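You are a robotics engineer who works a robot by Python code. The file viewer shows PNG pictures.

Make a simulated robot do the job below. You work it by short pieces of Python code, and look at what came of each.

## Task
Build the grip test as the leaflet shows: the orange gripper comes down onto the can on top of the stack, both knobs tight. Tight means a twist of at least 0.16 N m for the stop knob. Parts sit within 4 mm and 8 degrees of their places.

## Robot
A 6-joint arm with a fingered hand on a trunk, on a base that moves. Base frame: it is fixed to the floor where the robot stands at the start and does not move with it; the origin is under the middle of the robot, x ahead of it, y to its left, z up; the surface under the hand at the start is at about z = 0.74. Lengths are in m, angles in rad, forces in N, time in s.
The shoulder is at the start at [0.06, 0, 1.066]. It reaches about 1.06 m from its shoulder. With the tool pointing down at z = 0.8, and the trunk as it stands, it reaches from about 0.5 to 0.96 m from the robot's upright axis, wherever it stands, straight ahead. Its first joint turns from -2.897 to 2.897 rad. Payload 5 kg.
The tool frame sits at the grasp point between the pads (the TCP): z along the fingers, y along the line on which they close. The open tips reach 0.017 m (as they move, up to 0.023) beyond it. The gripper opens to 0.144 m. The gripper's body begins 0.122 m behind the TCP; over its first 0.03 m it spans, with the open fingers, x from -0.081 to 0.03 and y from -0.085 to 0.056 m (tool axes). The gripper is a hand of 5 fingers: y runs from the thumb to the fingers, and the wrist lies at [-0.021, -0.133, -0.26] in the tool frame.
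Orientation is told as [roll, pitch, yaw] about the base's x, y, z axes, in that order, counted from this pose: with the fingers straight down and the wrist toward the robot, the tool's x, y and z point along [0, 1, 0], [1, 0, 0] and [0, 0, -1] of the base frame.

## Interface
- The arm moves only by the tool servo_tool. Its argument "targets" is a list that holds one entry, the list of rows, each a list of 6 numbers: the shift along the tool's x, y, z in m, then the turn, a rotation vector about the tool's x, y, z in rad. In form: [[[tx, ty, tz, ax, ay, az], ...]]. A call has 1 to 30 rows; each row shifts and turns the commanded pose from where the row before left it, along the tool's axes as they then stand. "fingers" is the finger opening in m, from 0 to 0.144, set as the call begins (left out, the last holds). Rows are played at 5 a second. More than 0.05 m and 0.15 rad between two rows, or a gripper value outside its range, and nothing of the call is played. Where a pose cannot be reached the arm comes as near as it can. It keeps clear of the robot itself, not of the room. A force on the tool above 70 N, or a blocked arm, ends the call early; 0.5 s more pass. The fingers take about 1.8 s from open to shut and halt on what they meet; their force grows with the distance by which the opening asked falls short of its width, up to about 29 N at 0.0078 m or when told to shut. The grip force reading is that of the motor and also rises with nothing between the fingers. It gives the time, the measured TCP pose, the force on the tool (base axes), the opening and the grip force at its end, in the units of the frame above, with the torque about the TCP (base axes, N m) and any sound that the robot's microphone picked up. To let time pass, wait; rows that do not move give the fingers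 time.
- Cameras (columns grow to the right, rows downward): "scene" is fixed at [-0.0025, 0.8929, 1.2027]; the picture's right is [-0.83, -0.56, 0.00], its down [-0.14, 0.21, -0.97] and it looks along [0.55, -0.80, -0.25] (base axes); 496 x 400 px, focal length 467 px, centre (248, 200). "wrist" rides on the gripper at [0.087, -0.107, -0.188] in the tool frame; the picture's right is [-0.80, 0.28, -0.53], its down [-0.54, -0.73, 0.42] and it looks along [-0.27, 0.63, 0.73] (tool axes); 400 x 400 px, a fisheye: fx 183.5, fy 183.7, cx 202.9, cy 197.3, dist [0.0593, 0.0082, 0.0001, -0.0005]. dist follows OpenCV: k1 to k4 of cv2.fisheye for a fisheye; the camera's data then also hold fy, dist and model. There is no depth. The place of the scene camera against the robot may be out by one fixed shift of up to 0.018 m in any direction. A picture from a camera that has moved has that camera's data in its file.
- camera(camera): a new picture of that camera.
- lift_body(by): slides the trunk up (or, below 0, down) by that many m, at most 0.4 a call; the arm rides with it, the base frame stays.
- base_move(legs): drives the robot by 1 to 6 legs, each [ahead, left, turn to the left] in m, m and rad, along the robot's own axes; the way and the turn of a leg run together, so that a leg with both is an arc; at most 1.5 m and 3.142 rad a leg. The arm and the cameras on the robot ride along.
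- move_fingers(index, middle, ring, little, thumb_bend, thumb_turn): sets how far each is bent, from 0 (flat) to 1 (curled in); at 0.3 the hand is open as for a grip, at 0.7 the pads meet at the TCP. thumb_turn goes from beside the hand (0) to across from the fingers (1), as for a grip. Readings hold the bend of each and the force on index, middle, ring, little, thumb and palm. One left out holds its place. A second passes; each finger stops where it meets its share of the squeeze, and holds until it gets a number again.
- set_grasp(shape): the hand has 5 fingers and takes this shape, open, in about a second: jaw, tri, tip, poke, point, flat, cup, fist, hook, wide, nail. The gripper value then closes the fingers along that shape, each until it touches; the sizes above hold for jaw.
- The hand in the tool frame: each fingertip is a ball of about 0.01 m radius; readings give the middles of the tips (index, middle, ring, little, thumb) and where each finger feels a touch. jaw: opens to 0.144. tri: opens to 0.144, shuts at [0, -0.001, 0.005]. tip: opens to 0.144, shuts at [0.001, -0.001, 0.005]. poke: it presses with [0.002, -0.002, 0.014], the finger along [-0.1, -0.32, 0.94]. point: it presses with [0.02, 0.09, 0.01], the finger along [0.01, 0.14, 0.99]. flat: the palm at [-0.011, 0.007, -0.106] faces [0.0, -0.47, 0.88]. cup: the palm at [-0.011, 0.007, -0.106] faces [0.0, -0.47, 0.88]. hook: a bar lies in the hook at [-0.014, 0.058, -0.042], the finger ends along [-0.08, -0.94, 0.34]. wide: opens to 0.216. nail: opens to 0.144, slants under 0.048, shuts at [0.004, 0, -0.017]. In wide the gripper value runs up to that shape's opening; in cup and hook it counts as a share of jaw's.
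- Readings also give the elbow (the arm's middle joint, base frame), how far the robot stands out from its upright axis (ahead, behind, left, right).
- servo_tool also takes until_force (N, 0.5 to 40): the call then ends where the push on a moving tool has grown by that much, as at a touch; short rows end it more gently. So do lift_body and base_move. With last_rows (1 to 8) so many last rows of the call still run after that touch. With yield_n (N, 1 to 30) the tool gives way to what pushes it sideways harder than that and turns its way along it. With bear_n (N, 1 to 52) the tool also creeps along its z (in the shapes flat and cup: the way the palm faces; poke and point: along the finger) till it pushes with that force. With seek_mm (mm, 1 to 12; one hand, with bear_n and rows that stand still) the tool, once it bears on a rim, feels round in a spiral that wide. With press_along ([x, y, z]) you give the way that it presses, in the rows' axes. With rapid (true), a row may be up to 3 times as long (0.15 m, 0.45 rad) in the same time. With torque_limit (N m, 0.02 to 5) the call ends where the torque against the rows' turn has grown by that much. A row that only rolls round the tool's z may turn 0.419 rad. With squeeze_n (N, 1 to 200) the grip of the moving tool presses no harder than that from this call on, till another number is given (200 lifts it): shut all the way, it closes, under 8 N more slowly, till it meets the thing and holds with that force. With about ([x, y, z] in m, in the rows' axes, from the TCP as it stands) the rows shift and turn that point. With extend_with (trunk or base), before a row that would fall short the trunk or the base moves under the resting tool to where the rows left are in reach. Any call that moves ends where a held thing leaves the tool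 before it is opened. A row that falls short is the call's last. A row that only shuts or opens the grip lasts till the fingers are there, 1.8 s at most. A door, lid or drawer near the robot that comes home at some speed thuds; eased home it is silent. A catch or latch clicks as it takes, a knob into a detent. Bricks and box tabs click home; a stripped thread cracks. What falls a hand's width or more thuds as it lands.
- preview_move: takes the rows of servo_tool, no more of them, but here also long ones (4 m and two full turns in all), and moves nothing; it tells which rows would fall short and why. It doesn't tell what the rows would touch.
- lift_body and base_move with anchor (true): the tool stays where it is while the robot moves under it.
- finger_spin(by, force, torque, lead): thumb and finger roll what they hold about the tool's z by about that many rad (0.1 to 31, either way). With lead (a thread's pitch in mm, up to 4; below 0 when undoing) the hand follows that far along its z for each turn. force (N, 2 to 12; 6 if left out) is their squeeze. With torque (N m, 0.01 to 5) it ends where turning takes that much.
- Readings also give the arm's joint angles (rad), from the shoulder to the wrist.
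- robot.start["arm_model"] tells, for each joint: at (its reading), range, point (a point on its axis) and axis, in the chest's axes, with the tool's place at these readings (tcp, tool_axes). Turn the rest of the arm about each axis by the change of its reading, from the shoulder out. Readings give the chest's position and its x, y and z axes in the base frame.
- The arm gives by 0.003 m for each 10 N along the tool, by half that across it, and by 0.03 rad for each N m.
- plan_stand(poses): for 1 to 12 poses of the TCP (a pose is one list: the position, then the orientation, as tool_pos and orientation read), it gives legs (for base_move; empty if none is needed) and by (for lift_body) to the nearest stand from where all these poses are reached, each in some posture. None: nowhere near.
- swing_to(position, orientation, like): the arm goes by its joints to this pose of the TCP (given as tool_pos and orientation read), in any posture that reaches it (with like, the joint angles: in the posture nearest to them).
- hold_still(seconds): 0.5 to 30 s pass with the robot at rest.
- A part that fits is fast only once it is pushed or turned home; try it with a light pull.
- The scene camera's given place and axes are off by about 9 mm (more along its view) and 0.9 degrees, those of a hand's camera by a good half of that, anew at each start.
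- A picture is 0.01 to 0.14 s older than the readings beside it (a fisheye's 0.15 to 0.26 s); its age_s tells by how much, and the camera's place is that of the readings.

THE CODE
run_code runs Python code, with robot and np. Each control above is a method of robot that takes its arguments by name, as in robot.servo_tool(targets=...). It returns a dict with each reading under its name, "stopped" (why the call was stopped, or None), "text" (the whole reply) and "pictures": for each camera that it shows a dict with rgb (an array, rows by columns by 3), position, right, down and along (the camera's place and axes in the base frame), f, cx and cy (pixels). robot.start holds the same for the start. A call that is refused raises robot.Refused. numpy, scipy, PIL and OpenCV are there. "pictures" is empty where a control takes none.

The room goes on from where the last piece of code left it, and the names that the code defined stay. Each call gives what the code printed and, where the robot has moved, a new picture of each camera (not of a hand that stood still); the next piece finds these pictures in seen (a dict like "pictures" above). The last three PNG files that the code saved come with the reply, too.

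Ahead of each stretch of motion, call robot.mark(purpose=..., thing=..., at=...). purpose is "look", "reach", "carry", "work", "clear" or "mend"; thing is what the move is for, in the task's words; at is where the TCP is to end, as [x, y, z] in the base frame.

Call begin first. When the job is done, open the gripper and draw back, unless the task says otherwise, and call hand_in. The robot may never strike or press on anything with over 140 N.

Request:
begin()

```text
The code runs in /workdir/runs/start0.
t: 0.0
tool_pos: [0.5325, -0.1712, 1.0818]
orientation: [0.002, -0.002, 0.0]
ft_force: [0.5, -0.3, 0.0]
ft_torque: [0.01, -0.01, 0.04]
width: 0.144
gripper_force: 0.0
shape: jaw
bend: [0.3, 0.3, 0.3, 0.3, 0.3, 0.97]
finger forces: [0.1, 0.1, 0.0, 0.0, 0.1, 0.1]
fingertips: [[0.0082, 0.0807, 0.0048], [-0.0165, 0.0818, 0.0062], [-0.0387, 0.0823, 0.0003], [-0.061, 0.0795, -0.0256], [-0.0002, -0.0828, 0.0024]]
joint angles: [0.518, -0.154, 0.0, 2.011, 0.216, 0.881, -0.995]
elbow: [0.0467, 0.0081, 1.4209]
trunk travel left (down, up): [-0.475, 0.115]
robot x, y, heading: [0.0052, -0.001, 0.004]
stands out: [0.64, 0.319, 0.319, 0.319]
chest position: [0.0004, 0.0008, 1.0657]
chest axes: [[1.0, 0.0, -0.0005], [0.0, 1.0, 0.0], [0.0005, 0.0, 1.0]]
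at 0 s; pictures: scene, wrist
```

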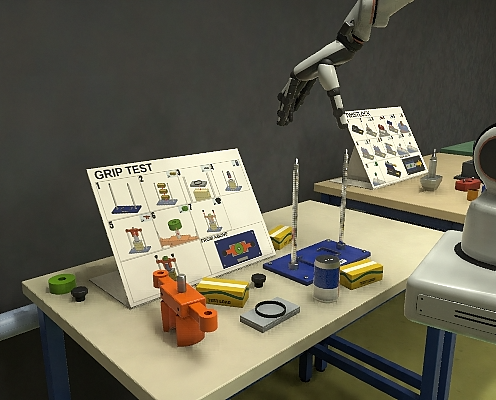

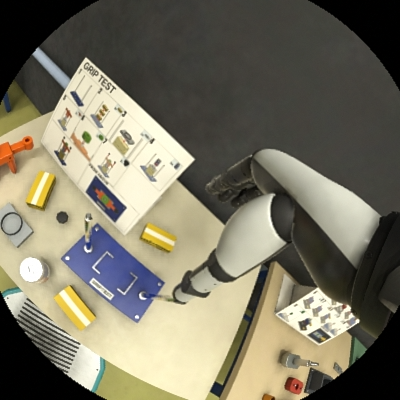

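```python
from PIL import Image
import cv2, os
print(os.getcwd())
print(robot.start.keys())
print(robot.start['arm_model'])
P=robot.start['pictures']
for k,v in P.items():
    print(k,{a:b for a,b in v.items() if a!='rgb'})
def crop(p,box,s,name):
    im=Image.fromarray(p['rgb'] if isinstance(p,dict) else p).crop(box)
    im=im.resize((im.width*s,im.height*s),Image.LANCZOS); im.save(name); return im
crop(P['scene'],(80,135,290,315),6,'a.png')
crop(P['wrist'],(30,45,210,245),6,'b.png')
crop(P['scene'],(20,140,420,380),3,'c.png')
```

```text
/workdir/runs/start0
dict_keys(['stopped', 'text', 't', 'tool_pos', 'orientation', 'ft_force', 'ft_torque', 'width', 'gripper_force', 'shape', 'bend', 'finger forces', 'fingertips', 'joint angles', 'elbow', 'trunk travel left (down, up)', 'robot x, y, heading', 'stands out', 'chest position', 'chest axes', 'pictures', 'arm_model'])
{'at': [0.51819, -0.15272, 0.0, 2.0101, 0.21694, 0.88104, -0.99519], 'range': [[-2.86234, 2.86234], [-1.46608, 2.05949], [0.0, 0.0], [0.03491, 2.56563], [-2.86234, 2.86234], [-2.86234, 2.86234], [-3.00197, 3.00197]], 'point': [[0.0596, 0.0, -0.1714], [0.0595, 0.0, 0.0003], [0.0454, 0.008, 0.1051], [0.0461, 0.0075, 0.3558], [0.1652, -0.0603, 0.3563], [0.3977, -0.1929, 0.2776], [0.4398, -0.1929, 0.2217]], 'axis': [[0.0005, 0.0, -1.0], [0.4953, 0.8688, 0.0002], [0.0, 0.0, 0.0], [0.4953, 0.8688, 0.0002], [0.8335, -0.4751, -0.2822], [0.8814, 0.4709, 0.0379], [0.6021, -0.0004, -0.7984]], 'slides': [False, False, False, False, False, False, False], 'tcp': [0.5311, -0.1717, 0.0174], 'tool_axes': [[0.0005, 1.0, -0.0002], [1.0, -0.0005, 0.0003], [0.0003, -0.0002, -1.0]]}
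scene {'position': array([-0.0025,  0.8929,  1.2027]), 'right': array([-0.8257, -0.564 ,  0.    ]), 'down': array([-0.1421,  0.208 , -0.9678]), 'along': array([ 0.5459, -0.7991, -0.2519]), 'f': 467.4, 'cx': 248.0, 'cy': 200.0, 'age_s': 0.111}
wrist {'position': array([ 0.4248, -0.0836,  1.2714]), 'right': array([ 0.2848, -0.796 ,  0.5341]), 'down': array([-0.7252, -0.5432, -0.4231]), 'along': array([ 0.6269, -0.2669, -0.732 ]), 'f': 183.5, 'cx': 202.9, 'cy': 197.3, 'fy': 183.7, 'dist': array([ 0.0593,  0.0082,  0.0001, -0.0005]), 'model': 'fisheye', 'age_s': 0.232}
at 0 s; pictures: a.png, b.png, c.png
```

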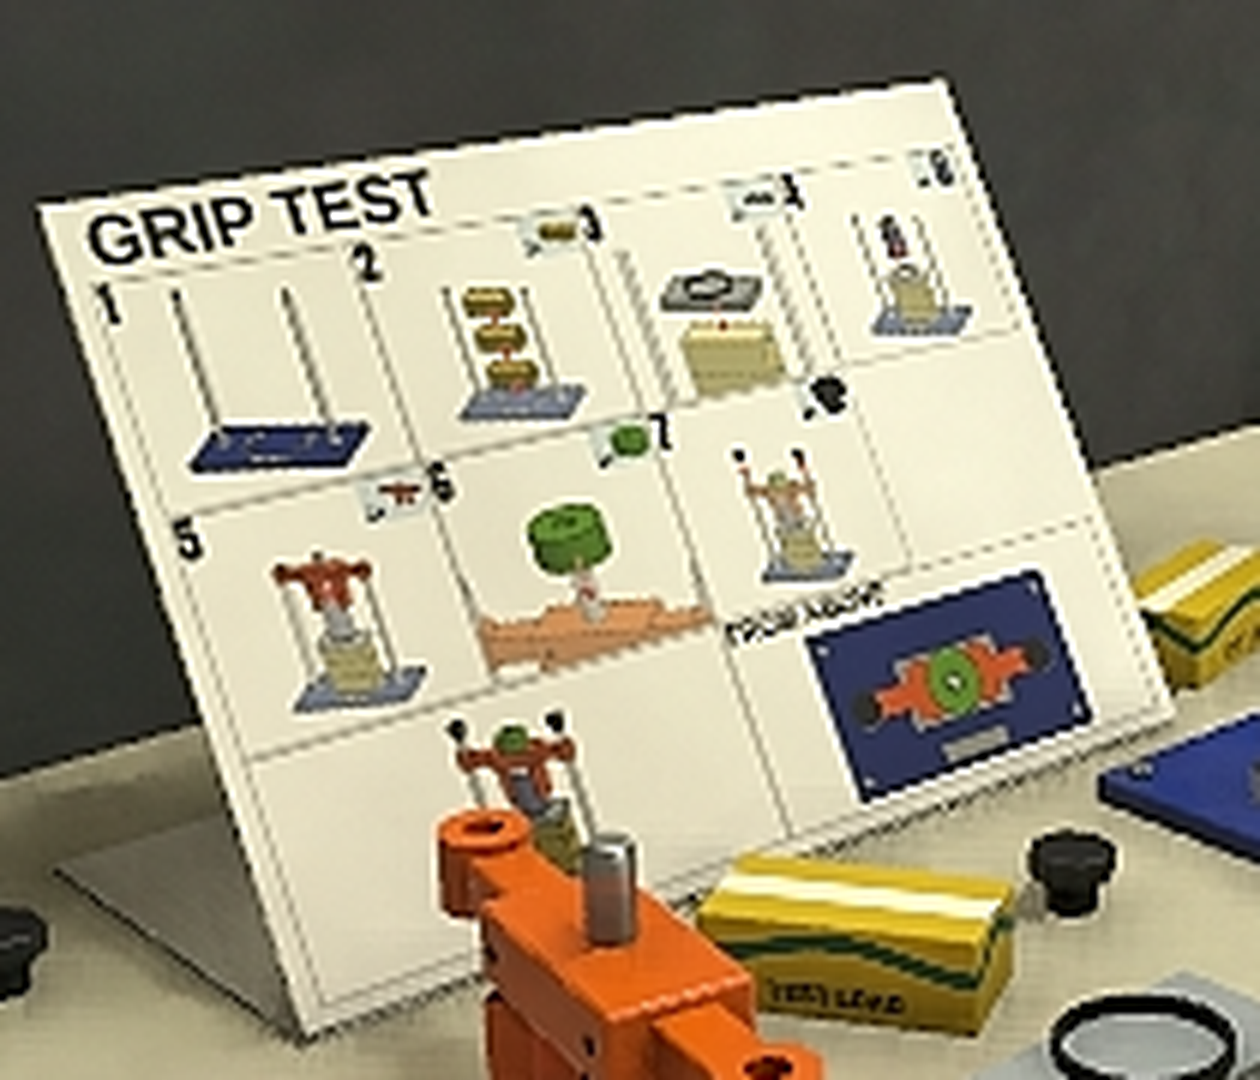

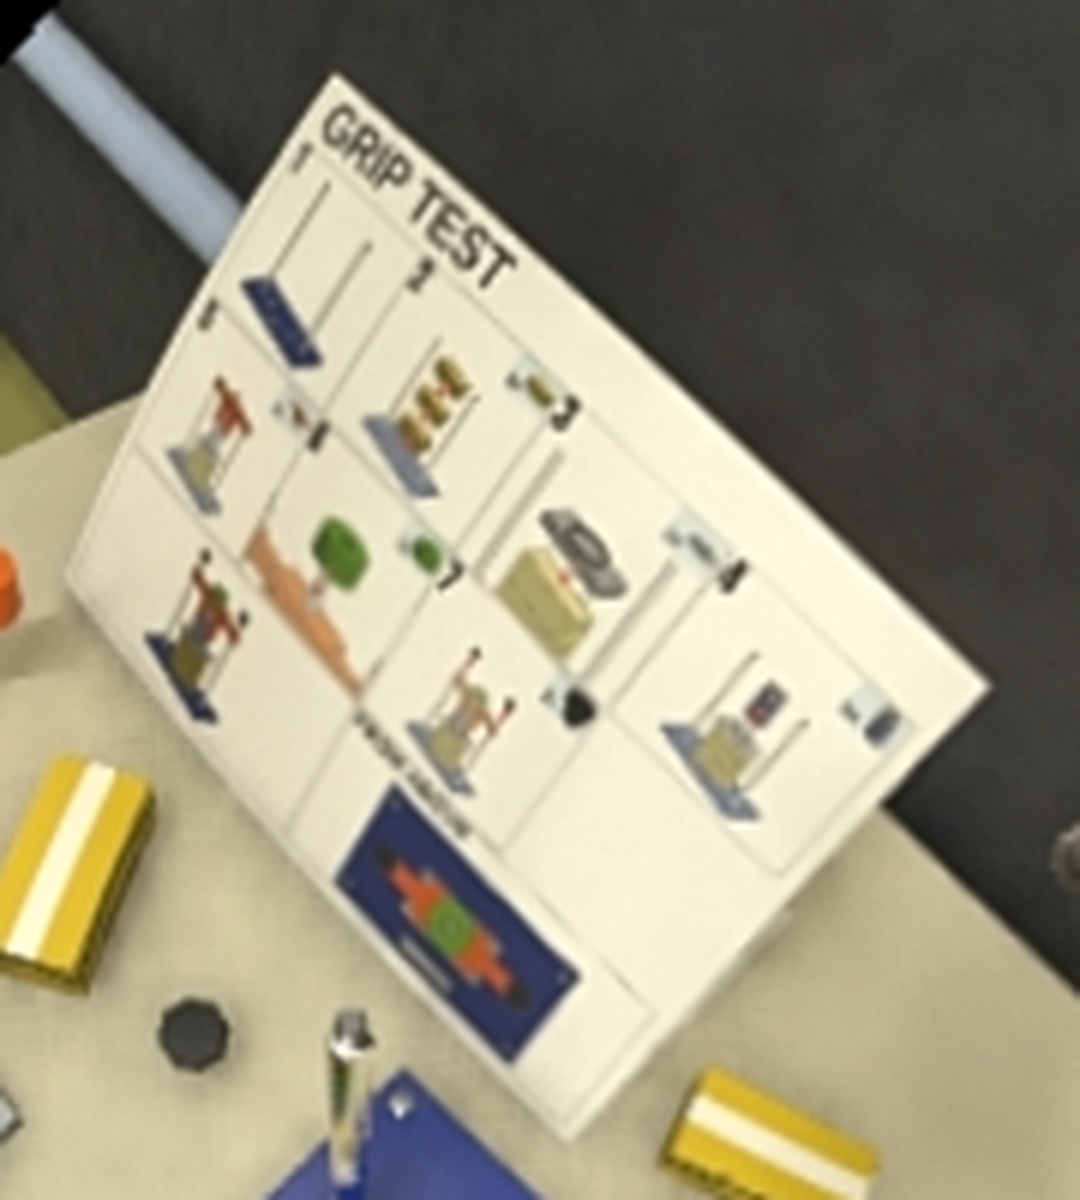

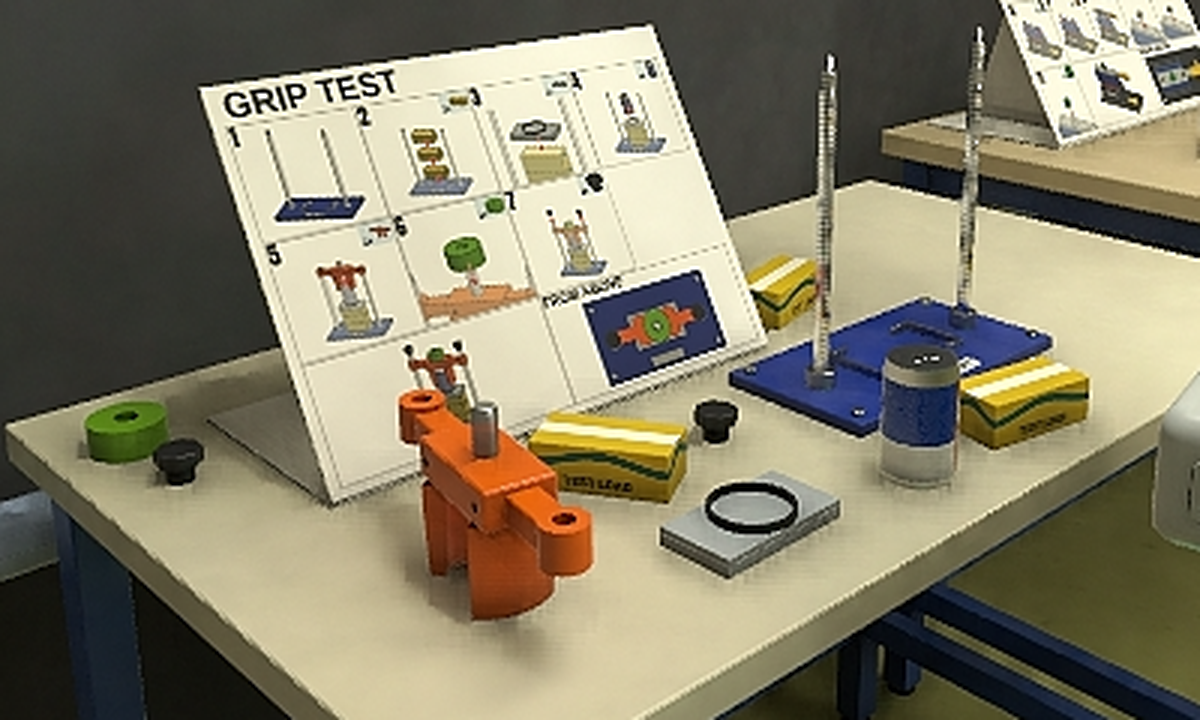

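```python
from scipy.spatial.transform import Rotation as Rot
def avg(cam,n=8):
    ps=[robot.camera(camera=cam)['pictures'][cam] for i in range(n)]
    p=dict(ps[-1]); p['rgbf']=np.mean([q['rgb'].astype(float) for q in ps],0); p['rgb']=p['rgbf'].round().astype(np.uint8)
    print(cam,'noise',np.std([q['rgb'].astype(float) for q in ps],0).mean())
    return p
S0=avg('scene'); W0=avg('wrist')
def ray(p,u,v):
    if p.get('model')=='fisheye':
        x=(u-p['cx'])/p['f']; y=(v-p['cy'])/p['fy']
        td=np.hypot(x,y); t=td; k=p['dist']
        for i in range(20):
            t=t-(t*(1+k[0]*t**2+k[1]*t**4+k[2]*t**6+k[3]*t**8)-td)/(1+3*k[0]*t**2+5*k[1]*t**4+7*k[2]*t**6+9*k[3]*t**8)
        d=np.array([x/td*np.sin(t),y/td*np.sin(t),np.cos(t)])
    else:
        d=np.array([(u-p['cx'])/p['f'],(v-p['cy'])/p['f'],1.])
    d=d[0]*p['right']+d[1]*p['down']+d[2]*p['along']
    return d/np.linalg.norm(d)
def proj(p,X):
    X=np.asarray(X,float)-p['position']
    x=X@p['right'];y=X@p['down'];z=X@p['along']
    if p.get('model')=='fisheye':
        r=np.hypot(x,y); t=np.arctan2(r,z);k=p['dist']
        td=t*(1+k[0]*t**2+k[1]*t**4+k[2]*t**6+k[3]*t**8)
        return np.stack([p['cx']+p['f']*td*x/r,p['cy']+p['fy']*td*y/r],-1)
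    return np.stack([p['cx']+p['f']*x/z,p['cy']+p['f']*y/z],-1)
def onz(p,u,v,z):
    d=ray(p,u,v); return p['position']+d*(z-p['position'][2])/d[2]
def tri(*obs):
    A=np.zeros((3,3));b=np.zeros(3)
    for p,u,v in obs:
        d=ray(p,u,v);M=np.eye(3)-np.outer(d,d);A+=M;b+=M@p['position']
    X=np.linalg.solve(A,b)
    return X,[ (proj(p,X)-[u,v]).round(1) for p,u,v in obs]
def ortho(p,x0,x1,y0,y1,z,res=0.0005,name=None,grid=0.05):
    # top view: up = +x, left = +y
    xs=np.arange(x1,x0,-res); ys=np.arange(y1,y0,-res)
    X=np.stack(list(np.meshgrid(xs,ys,indexing='ij'))+[np.full((len(xs),len(ys)),z)],-1)
    uv=proj(p,X).astype(np.float32)
    im=cv2.remap(p['rgb'],uv[...,0],uv[...,1],cv2.INTER_CUBIC)
    if grid:
        for gx in np.arange(np.ceil(x0/grid)*grid,x1,grid):
            r=int(round((x1-gx)/res)); cv2.line(im,(0,r),(12,r),(255,0,0),1); cv2.putText(im,'%.3f'%gx,(14,r+4),0,0.4,(255,0,0))
            for gy in np.arange(np.ceil(y0/grid)*grid,y1,grid):
                c=int(round((y1-gy)/res)); cv2.drawMarker(im,(c,r),(255,0,0),cv2.MARKER_CROSS,6,1)
        for gy in np.arange(np.ceil(y0/grid)*grid,y1,grid):
            c=int(round((y1-gy)/res)); cv2.putText(im,'%.3f'%gy,(c-18,12),0,0.4,(255,0,0))
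    if name: Image.fromarray(im).save(name)
    return im
ortho(W0,0.3,1.0,-0.4,0.5,0.74,0.0008,'a.png')
ortho(S0,0.3,1.0,-0.4,0.5,0.74,0.0008,'b.png')
crop(S0,(80,135,290,315),6,'c.png')
```

```text
scene noise 0.7010920317061395
wrist noise 3.9905338128155057
at 0 s; pictures: a.png, b.png, c.png
```

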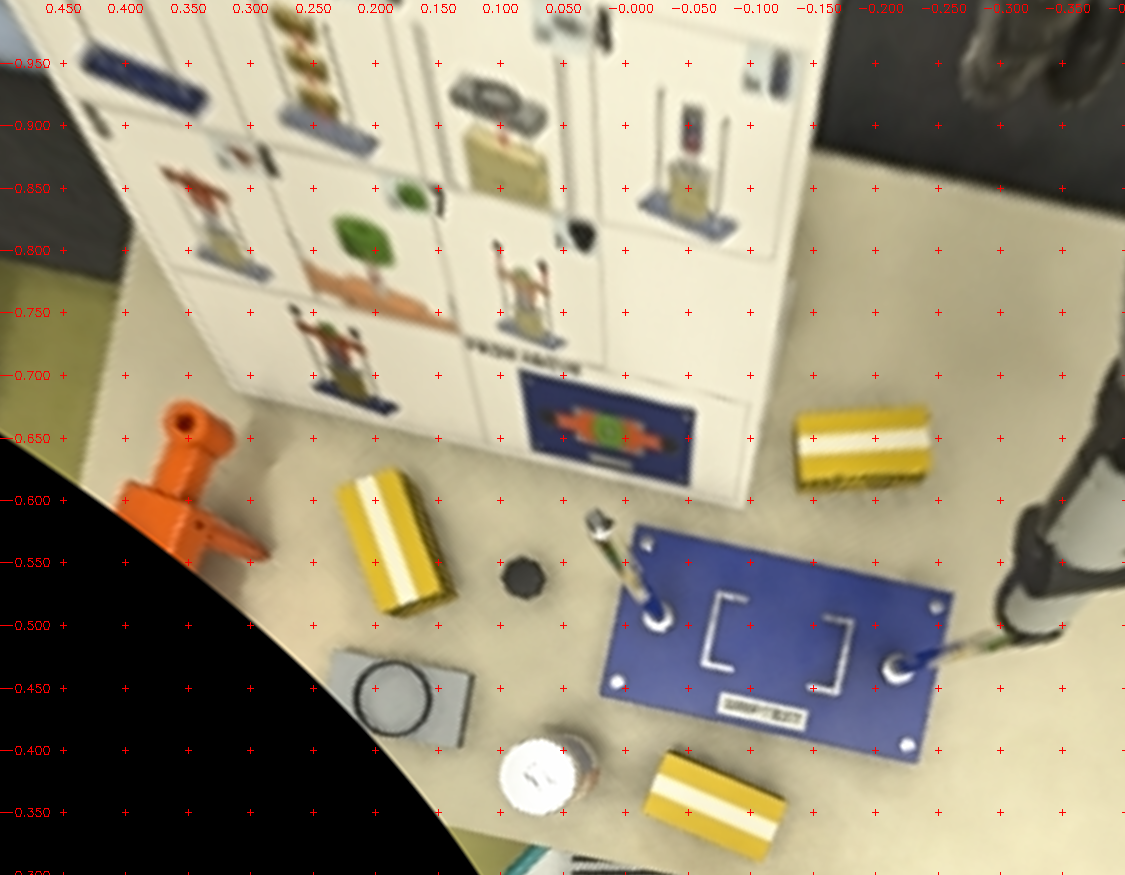

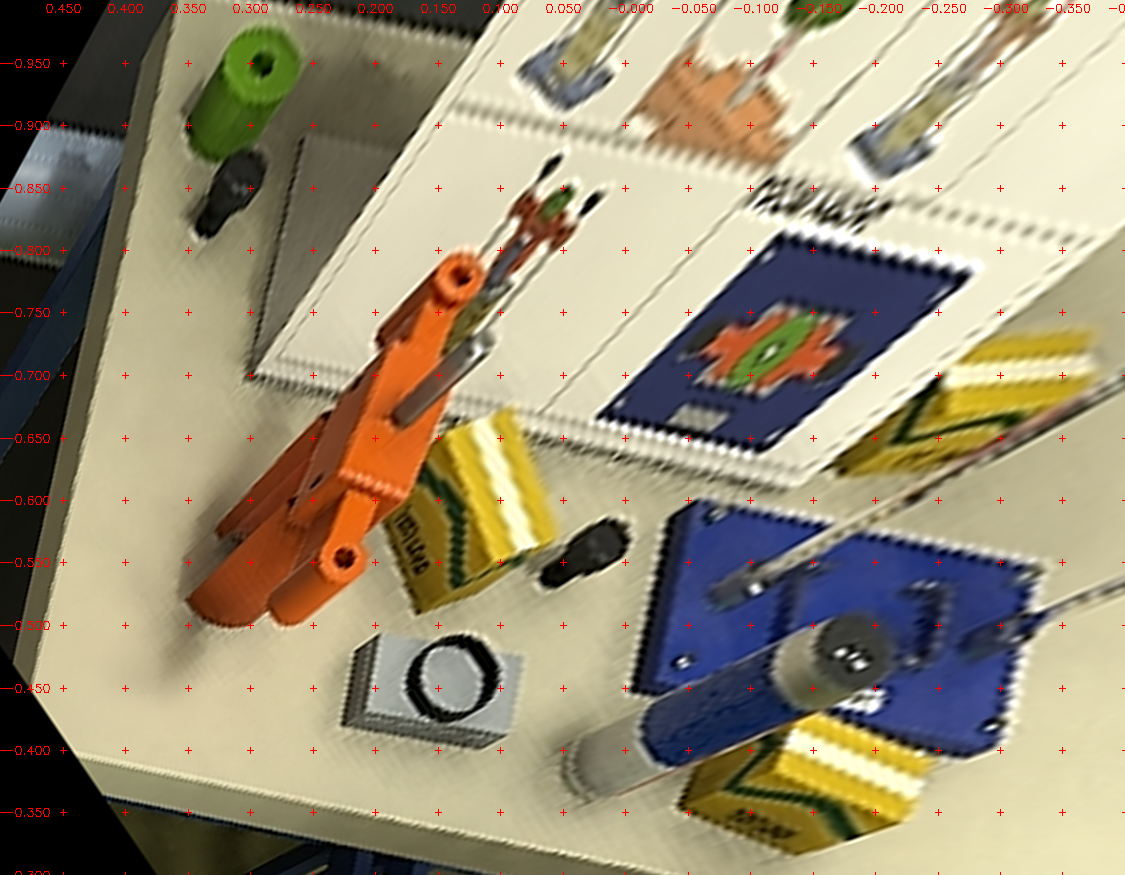

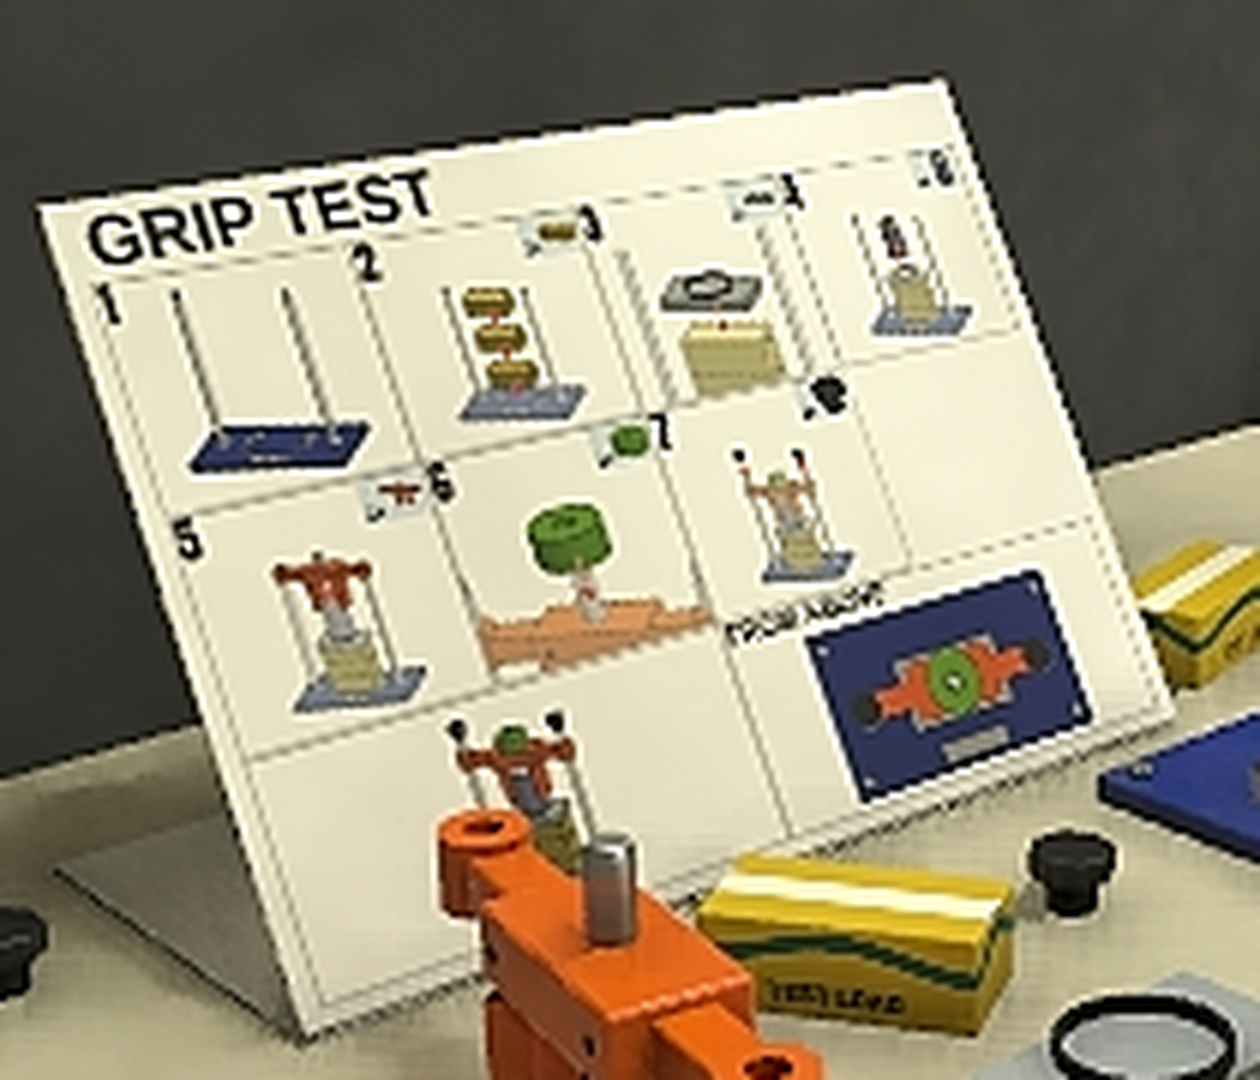

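```python
def zoom(p,box,s,name=None,step=10,pts=None,lines=None,gamma=1.0,interp=cv2.INTER_CUBIC):
    x0,y0,x1,y1=box
    src=p['rgb'] if isinstance(p,dict) else p
    W=int((x1-x0)*s);H=int((y1-y0)*s)
    uu,vv=np.meshgrid(x0+np.arange(W)/s,y0+np.arange(H)/s)
    im=cv2.remap(src,uu.astype(np.float32),vv.astype(np.float32),interp)
    if gamma!=1: im=(255*(im/255.)**gamma).astype(np.uint8)
    if step:
        for u in range(int(np.ceil(x0/step)*step),int(x1),step):
            c=int((u-x0)*s); cv2.line(im,(c,0),(c,8),(255,0,255),1); cv2.putText(im,str(u),(c-12,20),0,0.4,(255,0,255))
            for v in range(int(np.ceil(y0/step)*step),int(y1),step):
                cv2.circle(im,(c,int((v-y0)*s)),1,(255,0,255),-1)
        for v in range(int(np.ceil(y0/step)*step),int(y1),step):
            r=int((v-y0)*s); cv2.line(im,(0,r),(8,r),(255,0,255),1); cv2.putText(im,str(v),(10,r+4),0,0.4,(255,0,255))
    if pts is not None:
        for X in pts:
            u,v=proj(p,X); cv2.drawMarker(im,(int((u-x0)*s),int((v-y0)*s)),(0,255,255),cv2.MARKER_CROSS,9,1)
    if lines is not None:
        for L in lines:
            L=np.asarray(L); LL=np.concatenate([np.linspace(L[i],L[i+1],6) for i in range(len(L)-1)])
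            uv=(proj(p,LL)-[x0,y0])*s
            cv2.polylines(im,[np.round(uv*16).astype(np.int32)],False,(0,255,255),1,cv2.LINE_AA,4)
    if name: Image.fromarray(im).save(name)
    return im
zoom(S0,(250,140,400,320),7,'a.png')
zoom(W0,(0,190,190,345),7,'b.png')
zoom(S0,(140,255,310,355),8,'c.png')
```

```text
at 0 s; pictures: a.png, b.png, c.png
```

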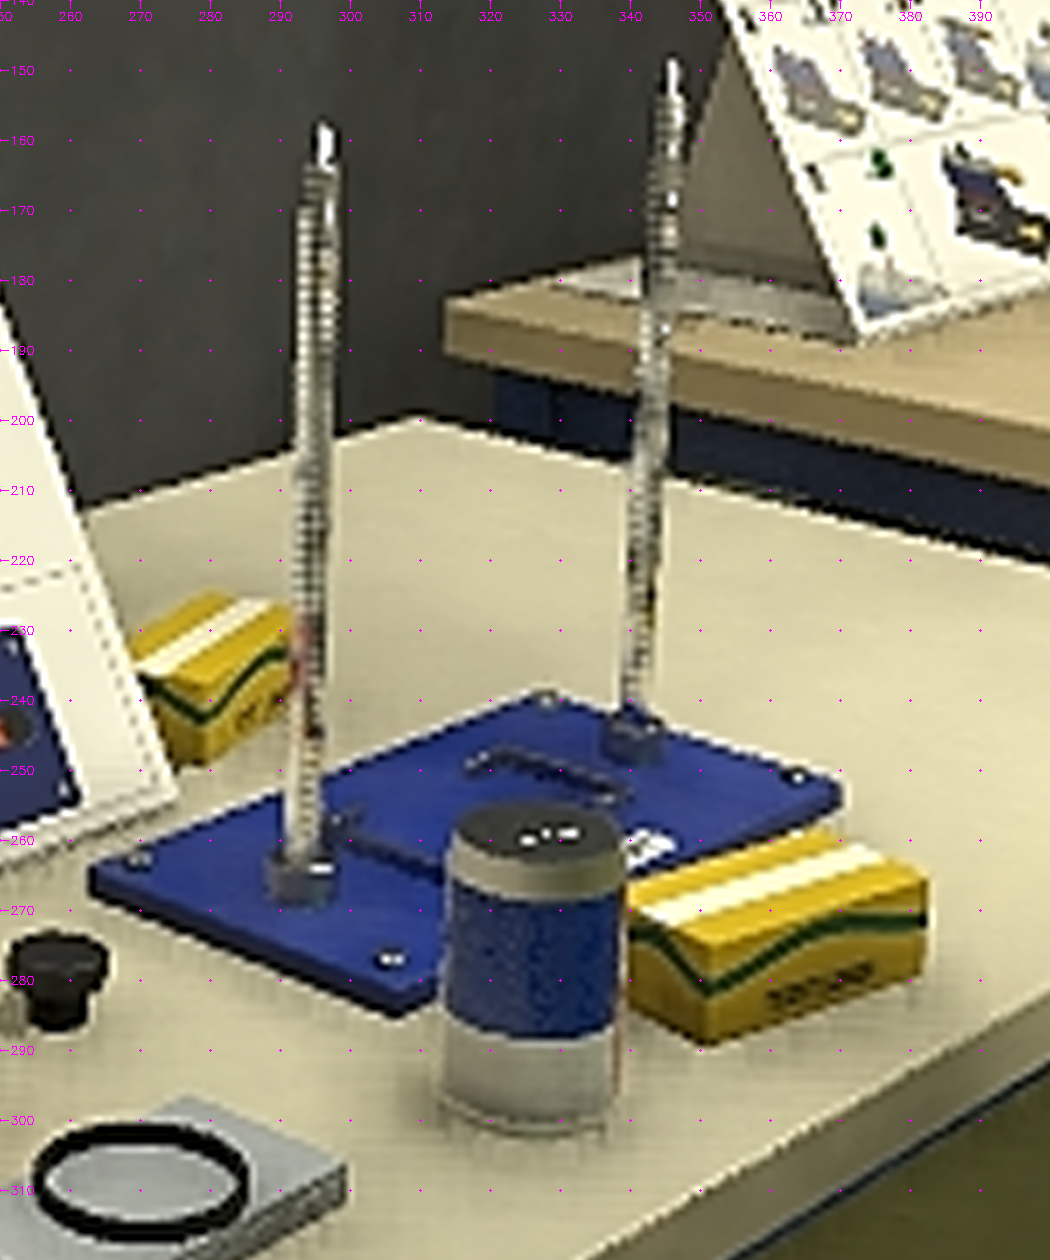

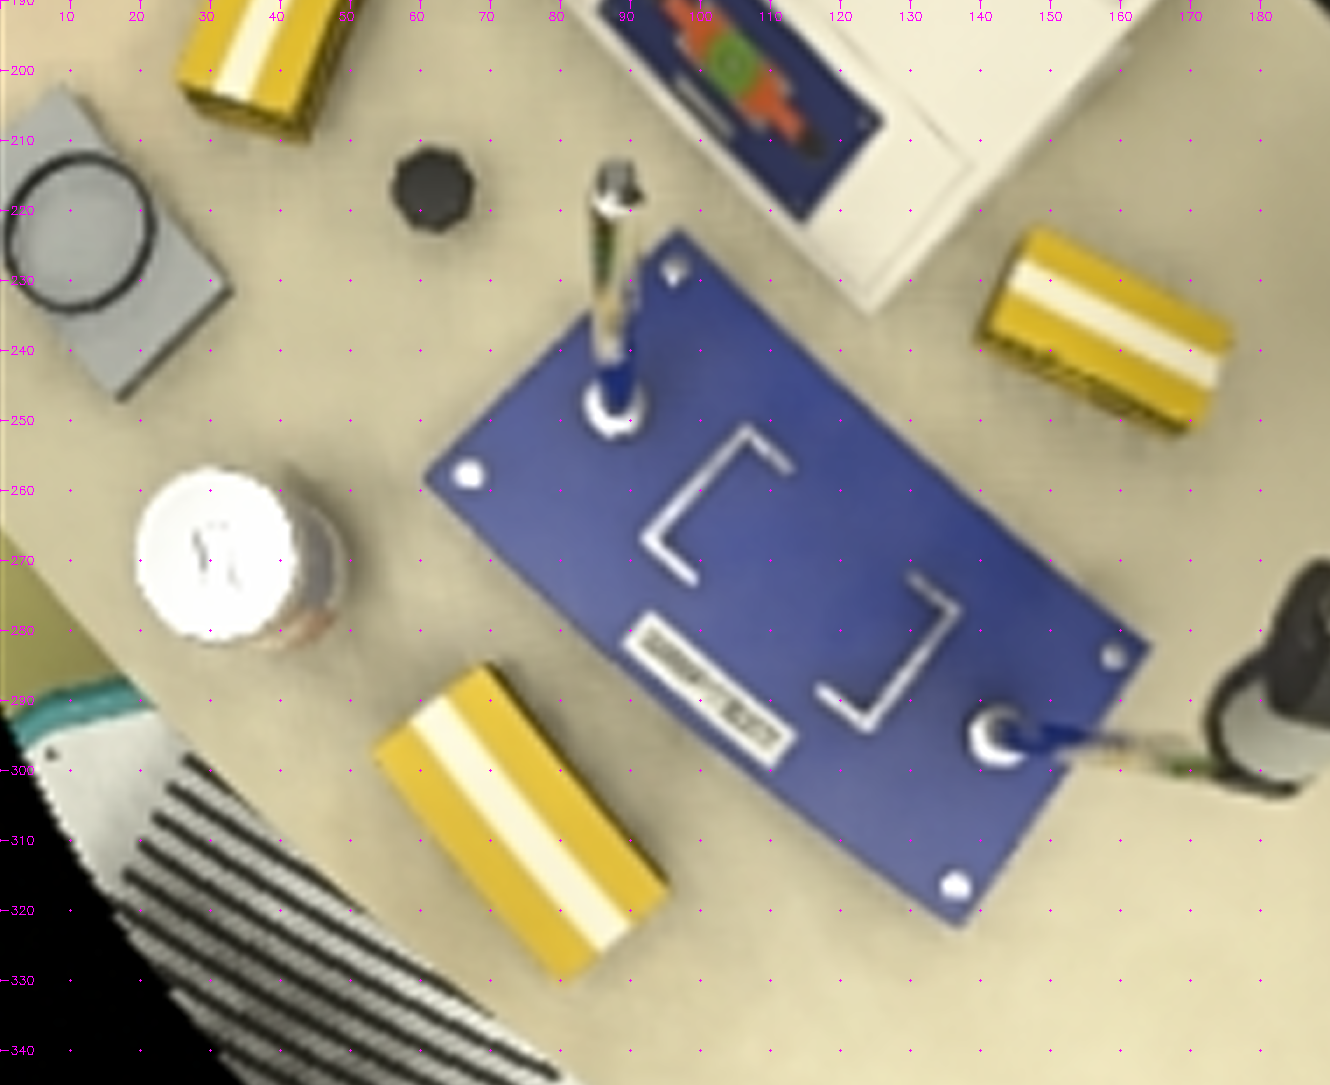

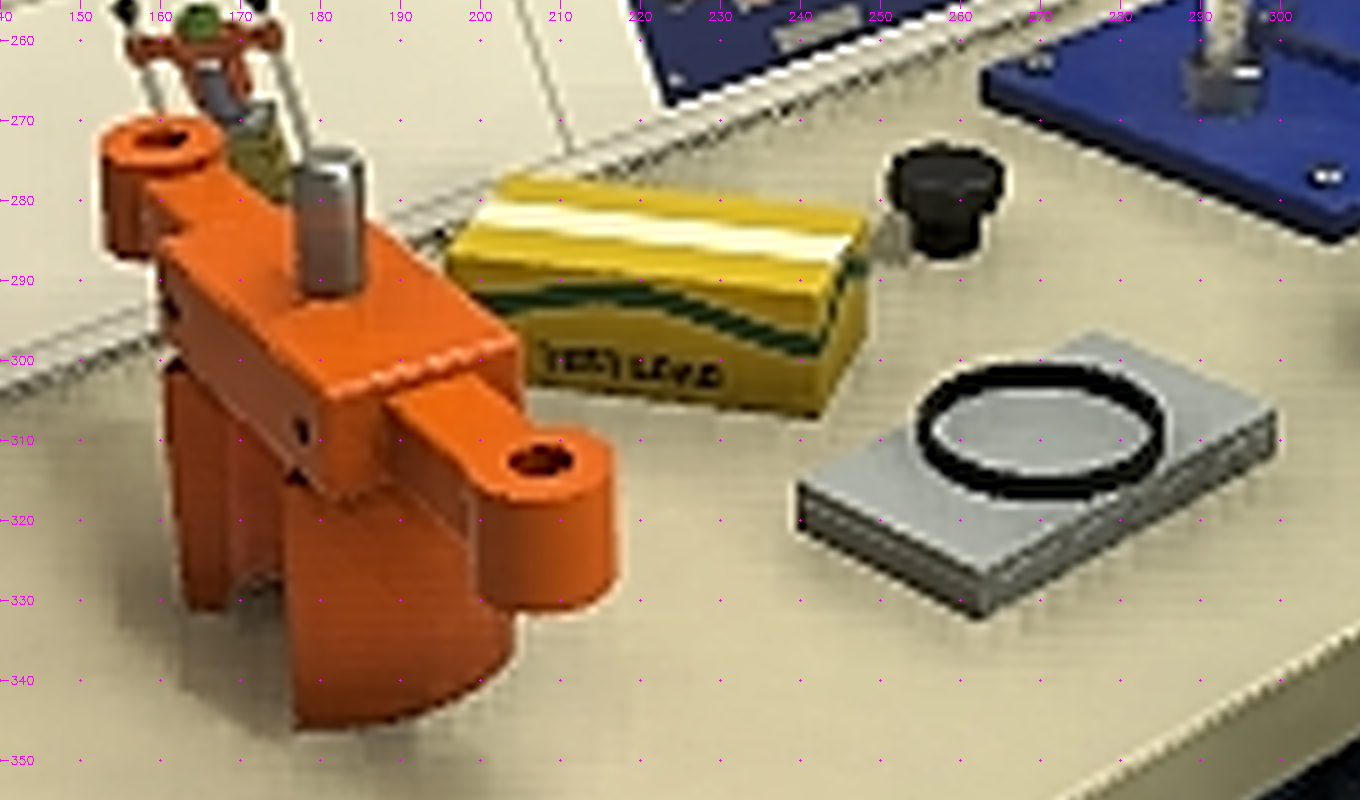

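```python
C0={'pA':((262.7,264.5),(97,222.5)),'pB':((306.5,281.5),(60.3,258.3)),'pC':((370.3,252),(137,322.5)),'pD':((327,238.3),(164.5,282)),
'sa':((269.7,262.7),(96.3,228.3)),'sb':((305.8,277),(67,257.7)),'sc':((363.5,250.7),(136.4,316.5)),'sd':((328.2,240),(159,283.8)),
'rodL':((296.4,157.5),(88,215)),'lBR':((275.5,254),(124.3,235)),'lTR':((237.3,147.5),(194.8,159)),'lTL':((86,168.5),(85.5,56.7)),'lBL':((131,308),(41,141)),
'knob1':((258.3,276.3),(62,217)),'can':((326.8,259),(31,269)),'b1nl':((350.5,275),(53.3,297.5)),'b1nr':((382.5,265),(81,330)),'b1fr':((367,258),(96,317)),
'b3nl':((242.5,292),(25.5,201.5)),'b3nr':((248.3,282),(42,206.5)),'gfr':((276.7,296.3),(33.3,231)),'gnr':((299.5,306.5),(16.5,246.7)),'ring':((270,308.3),(11.3,223.2)),
'b2fr':((280,224.3),(176,236.3)),'b2nl':((279,238.5),(141,236.5))}
for k,(s,w) in C0.items():
    X,e=tri((S0,*s),(W0,*w)); print(k,X.round(4),e, onz(S0,*s,0.74).round(3),onz(W0,*w,0.74).round(3))
zoom(S0,(260,0,420,140),7,'a.png')
zoom(W0,(0,120,80,230),9,'b.png')
zoom(S0,(20,255,140,325),10,'c.png')
```

```text
pA [ 0.574  -0.0127  0.76  ] [array([-0.6, -0.2]), array([-0.1,  0.5])] [ 0.598 -0.053  0.74 ] [ 0.581 -0.009  0.74 ]
pB [0.4407 0.0153 0.7595] [array([-1.3, -0.2]), array([-0.2,  1.2])] [ 0.457 -0.024  0.74 ] [0.444 0.02  0.74 ]
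pC [ 0.3856 -0.2292  0.7639] [array([-2.5,  0.2]), array([0.1, 2.4])] [ 0.402 -0.296  0.74 ] [ 0.39  -0.233  0.74 ]
pD [ 0.5174 -0.2538  0.7694] [array([-1.4, -0.1]), array([-0. ,  1.3])] [ 0.549 -0.333  0.74 ] [ 0.526 -0.262  0.74 ]
sa [ 0.5582 -0.0205  0.7655] [array([-0.4, -0.1]), array([-0. ,  0.4])] [ 0.59  -0.074  0.74 ] [ 0.566 -0.017  0.74 ]
sb [0.4505 0.0011 0.7629] [array([-1.5, -0.3]), array([-0.2,  1.4])] [ 0.47  -0.046  0.74 ] [0.455 0.006 0.74 ]
sc [ 0.4002 -0.2203  0.7673] [array([-2.2,  0.1]), array([0. , 2.2])] [ 0.421 -0.295  0.74 ] [ 0.404 -0.225  0.74 ]
sd [ 0.5067 -0.2405  0.7703] [array([-1.1, -0.1]), array([-0. ,  1.1])] [ 0.539 -0.321  0.74 ] [ 0.514 -0.249  0.74 ]
rodL [ 0.498  -0.0343  1.0293] [array([0., 0.]), array([ 0. , -0.1])] [ 1.334 -1.581  0.74 ] [0.585 0.024 0.74 ]
lBR [ 0.5862 -0.0947  0.7584] [array([-0.4, -0.1]), array([-0. ,  0.4])] [ 0.609 -0.135  0.74 ] [ 0.593 -0.095  0.74 ]
lTR [ 0.7237 -0.1265  1.0188] [array([1.5, 1.5]), array([ 0.7, -2.6])] [ 1.874 -1.723  0.74 ] [ 1.037 -0.177  0.74 ]
lTL [0.8325 0.2761 1.0099] [array([1.9, 3.2]), array([ 0.7, -2.8])] [ 2.084 -0.638  0.74 ] [1.226 0.625 0.74 ]
lBL [0.6876 0.3073 0.7457] [array([0.4, 0.3]), array([ 0.1, -0.3])] [0.698 0.299 0.74 ] [0.69  0.311 0.74 ]
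knob1 [0.531  0.0715 0.7697] [array([-0.2, -0.1]), array([-0. ,  0.2])] [0.567 0.015 0.74 ] [0.538 0.081 0.74 ]
can [0.3838 0.0405 0.8348] [array([-2. , -0.2]), array([-0.3,  2.1])] [ 0.478 -0.181  0.74 ] [0.38 0.07 0.74]
b1nl [ 0.3533 -0.0215  0.783 ] [array([-1.8, -0. ]), array([-0.2,  1.7])] [ 0.386 -0.118  0.74 ] [ 0.351 -0.014  0.74 ]
b1nr [ 0.3152 -0.1105  0.7842] [array([-3.2,  0.4]), array([-0.1,  3.1])] [ 0.343 -0.223  0.74 ] [ 0.313 -0.11   0.74 ]
b1fr [ 0.3588 -0.1283  0.7864] [array([-2.9,  0.2]), array([-0.1,  2.9])] [ 0.393 -0.248  0.74 ] [ 0.359 -0.13   0.74 ]
b3nl [0.5038 0.1733 0.7792] [array([-0.4, -0.2]), array([-0.1,  0.4])] [0.549 0.107 0.74 ] [0.511 0.194 0.74 ]
b3nr [0.5199 0.1283 0.7802] [array([-0.3, -0.1]), array([-0. ,  0.3])] [0.569 0.056 0.74 ] [0.528 0.146 0.74 ]
gfr [0.4584 0.1139 0.7582] [array([-0.8, -0.2]), array([-0.1,  0.7])] [0.475 0.082 0.74 ] [0.461 0.122 0.74 ]
gnr [0.4    0.1255 0.7568] [array([-1.8, -0.3]), array([-0.3,  1.5])] [0.411 0.096 0.74 ] [0.403 0.134 0.74 ]
ring [0.4387 0.1733 0.7619] [array([-1.1, -0.3]), array([-0.2,  0.9])] [0.458 0.137 0.74 ] [0.441 0.185 0.74 ]
b2fr [ 0.6496 -0.224   0.7946] [array([-0.3, -0.1]), array([-0. ,  0.3])] [ 0.735 -0.373  0.74 ] [ 0.676 -0.24   0.74 ]
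b2nl [ 0.5989 -0.1349  0.7867] [array([-0.,  0.]), array([0., 0.])] [ 0.666 -0.25   0.74 ] [ 0.616 -0.14   0.74 ]
at 0 s; pictures: a.png, b.png, c.png
```

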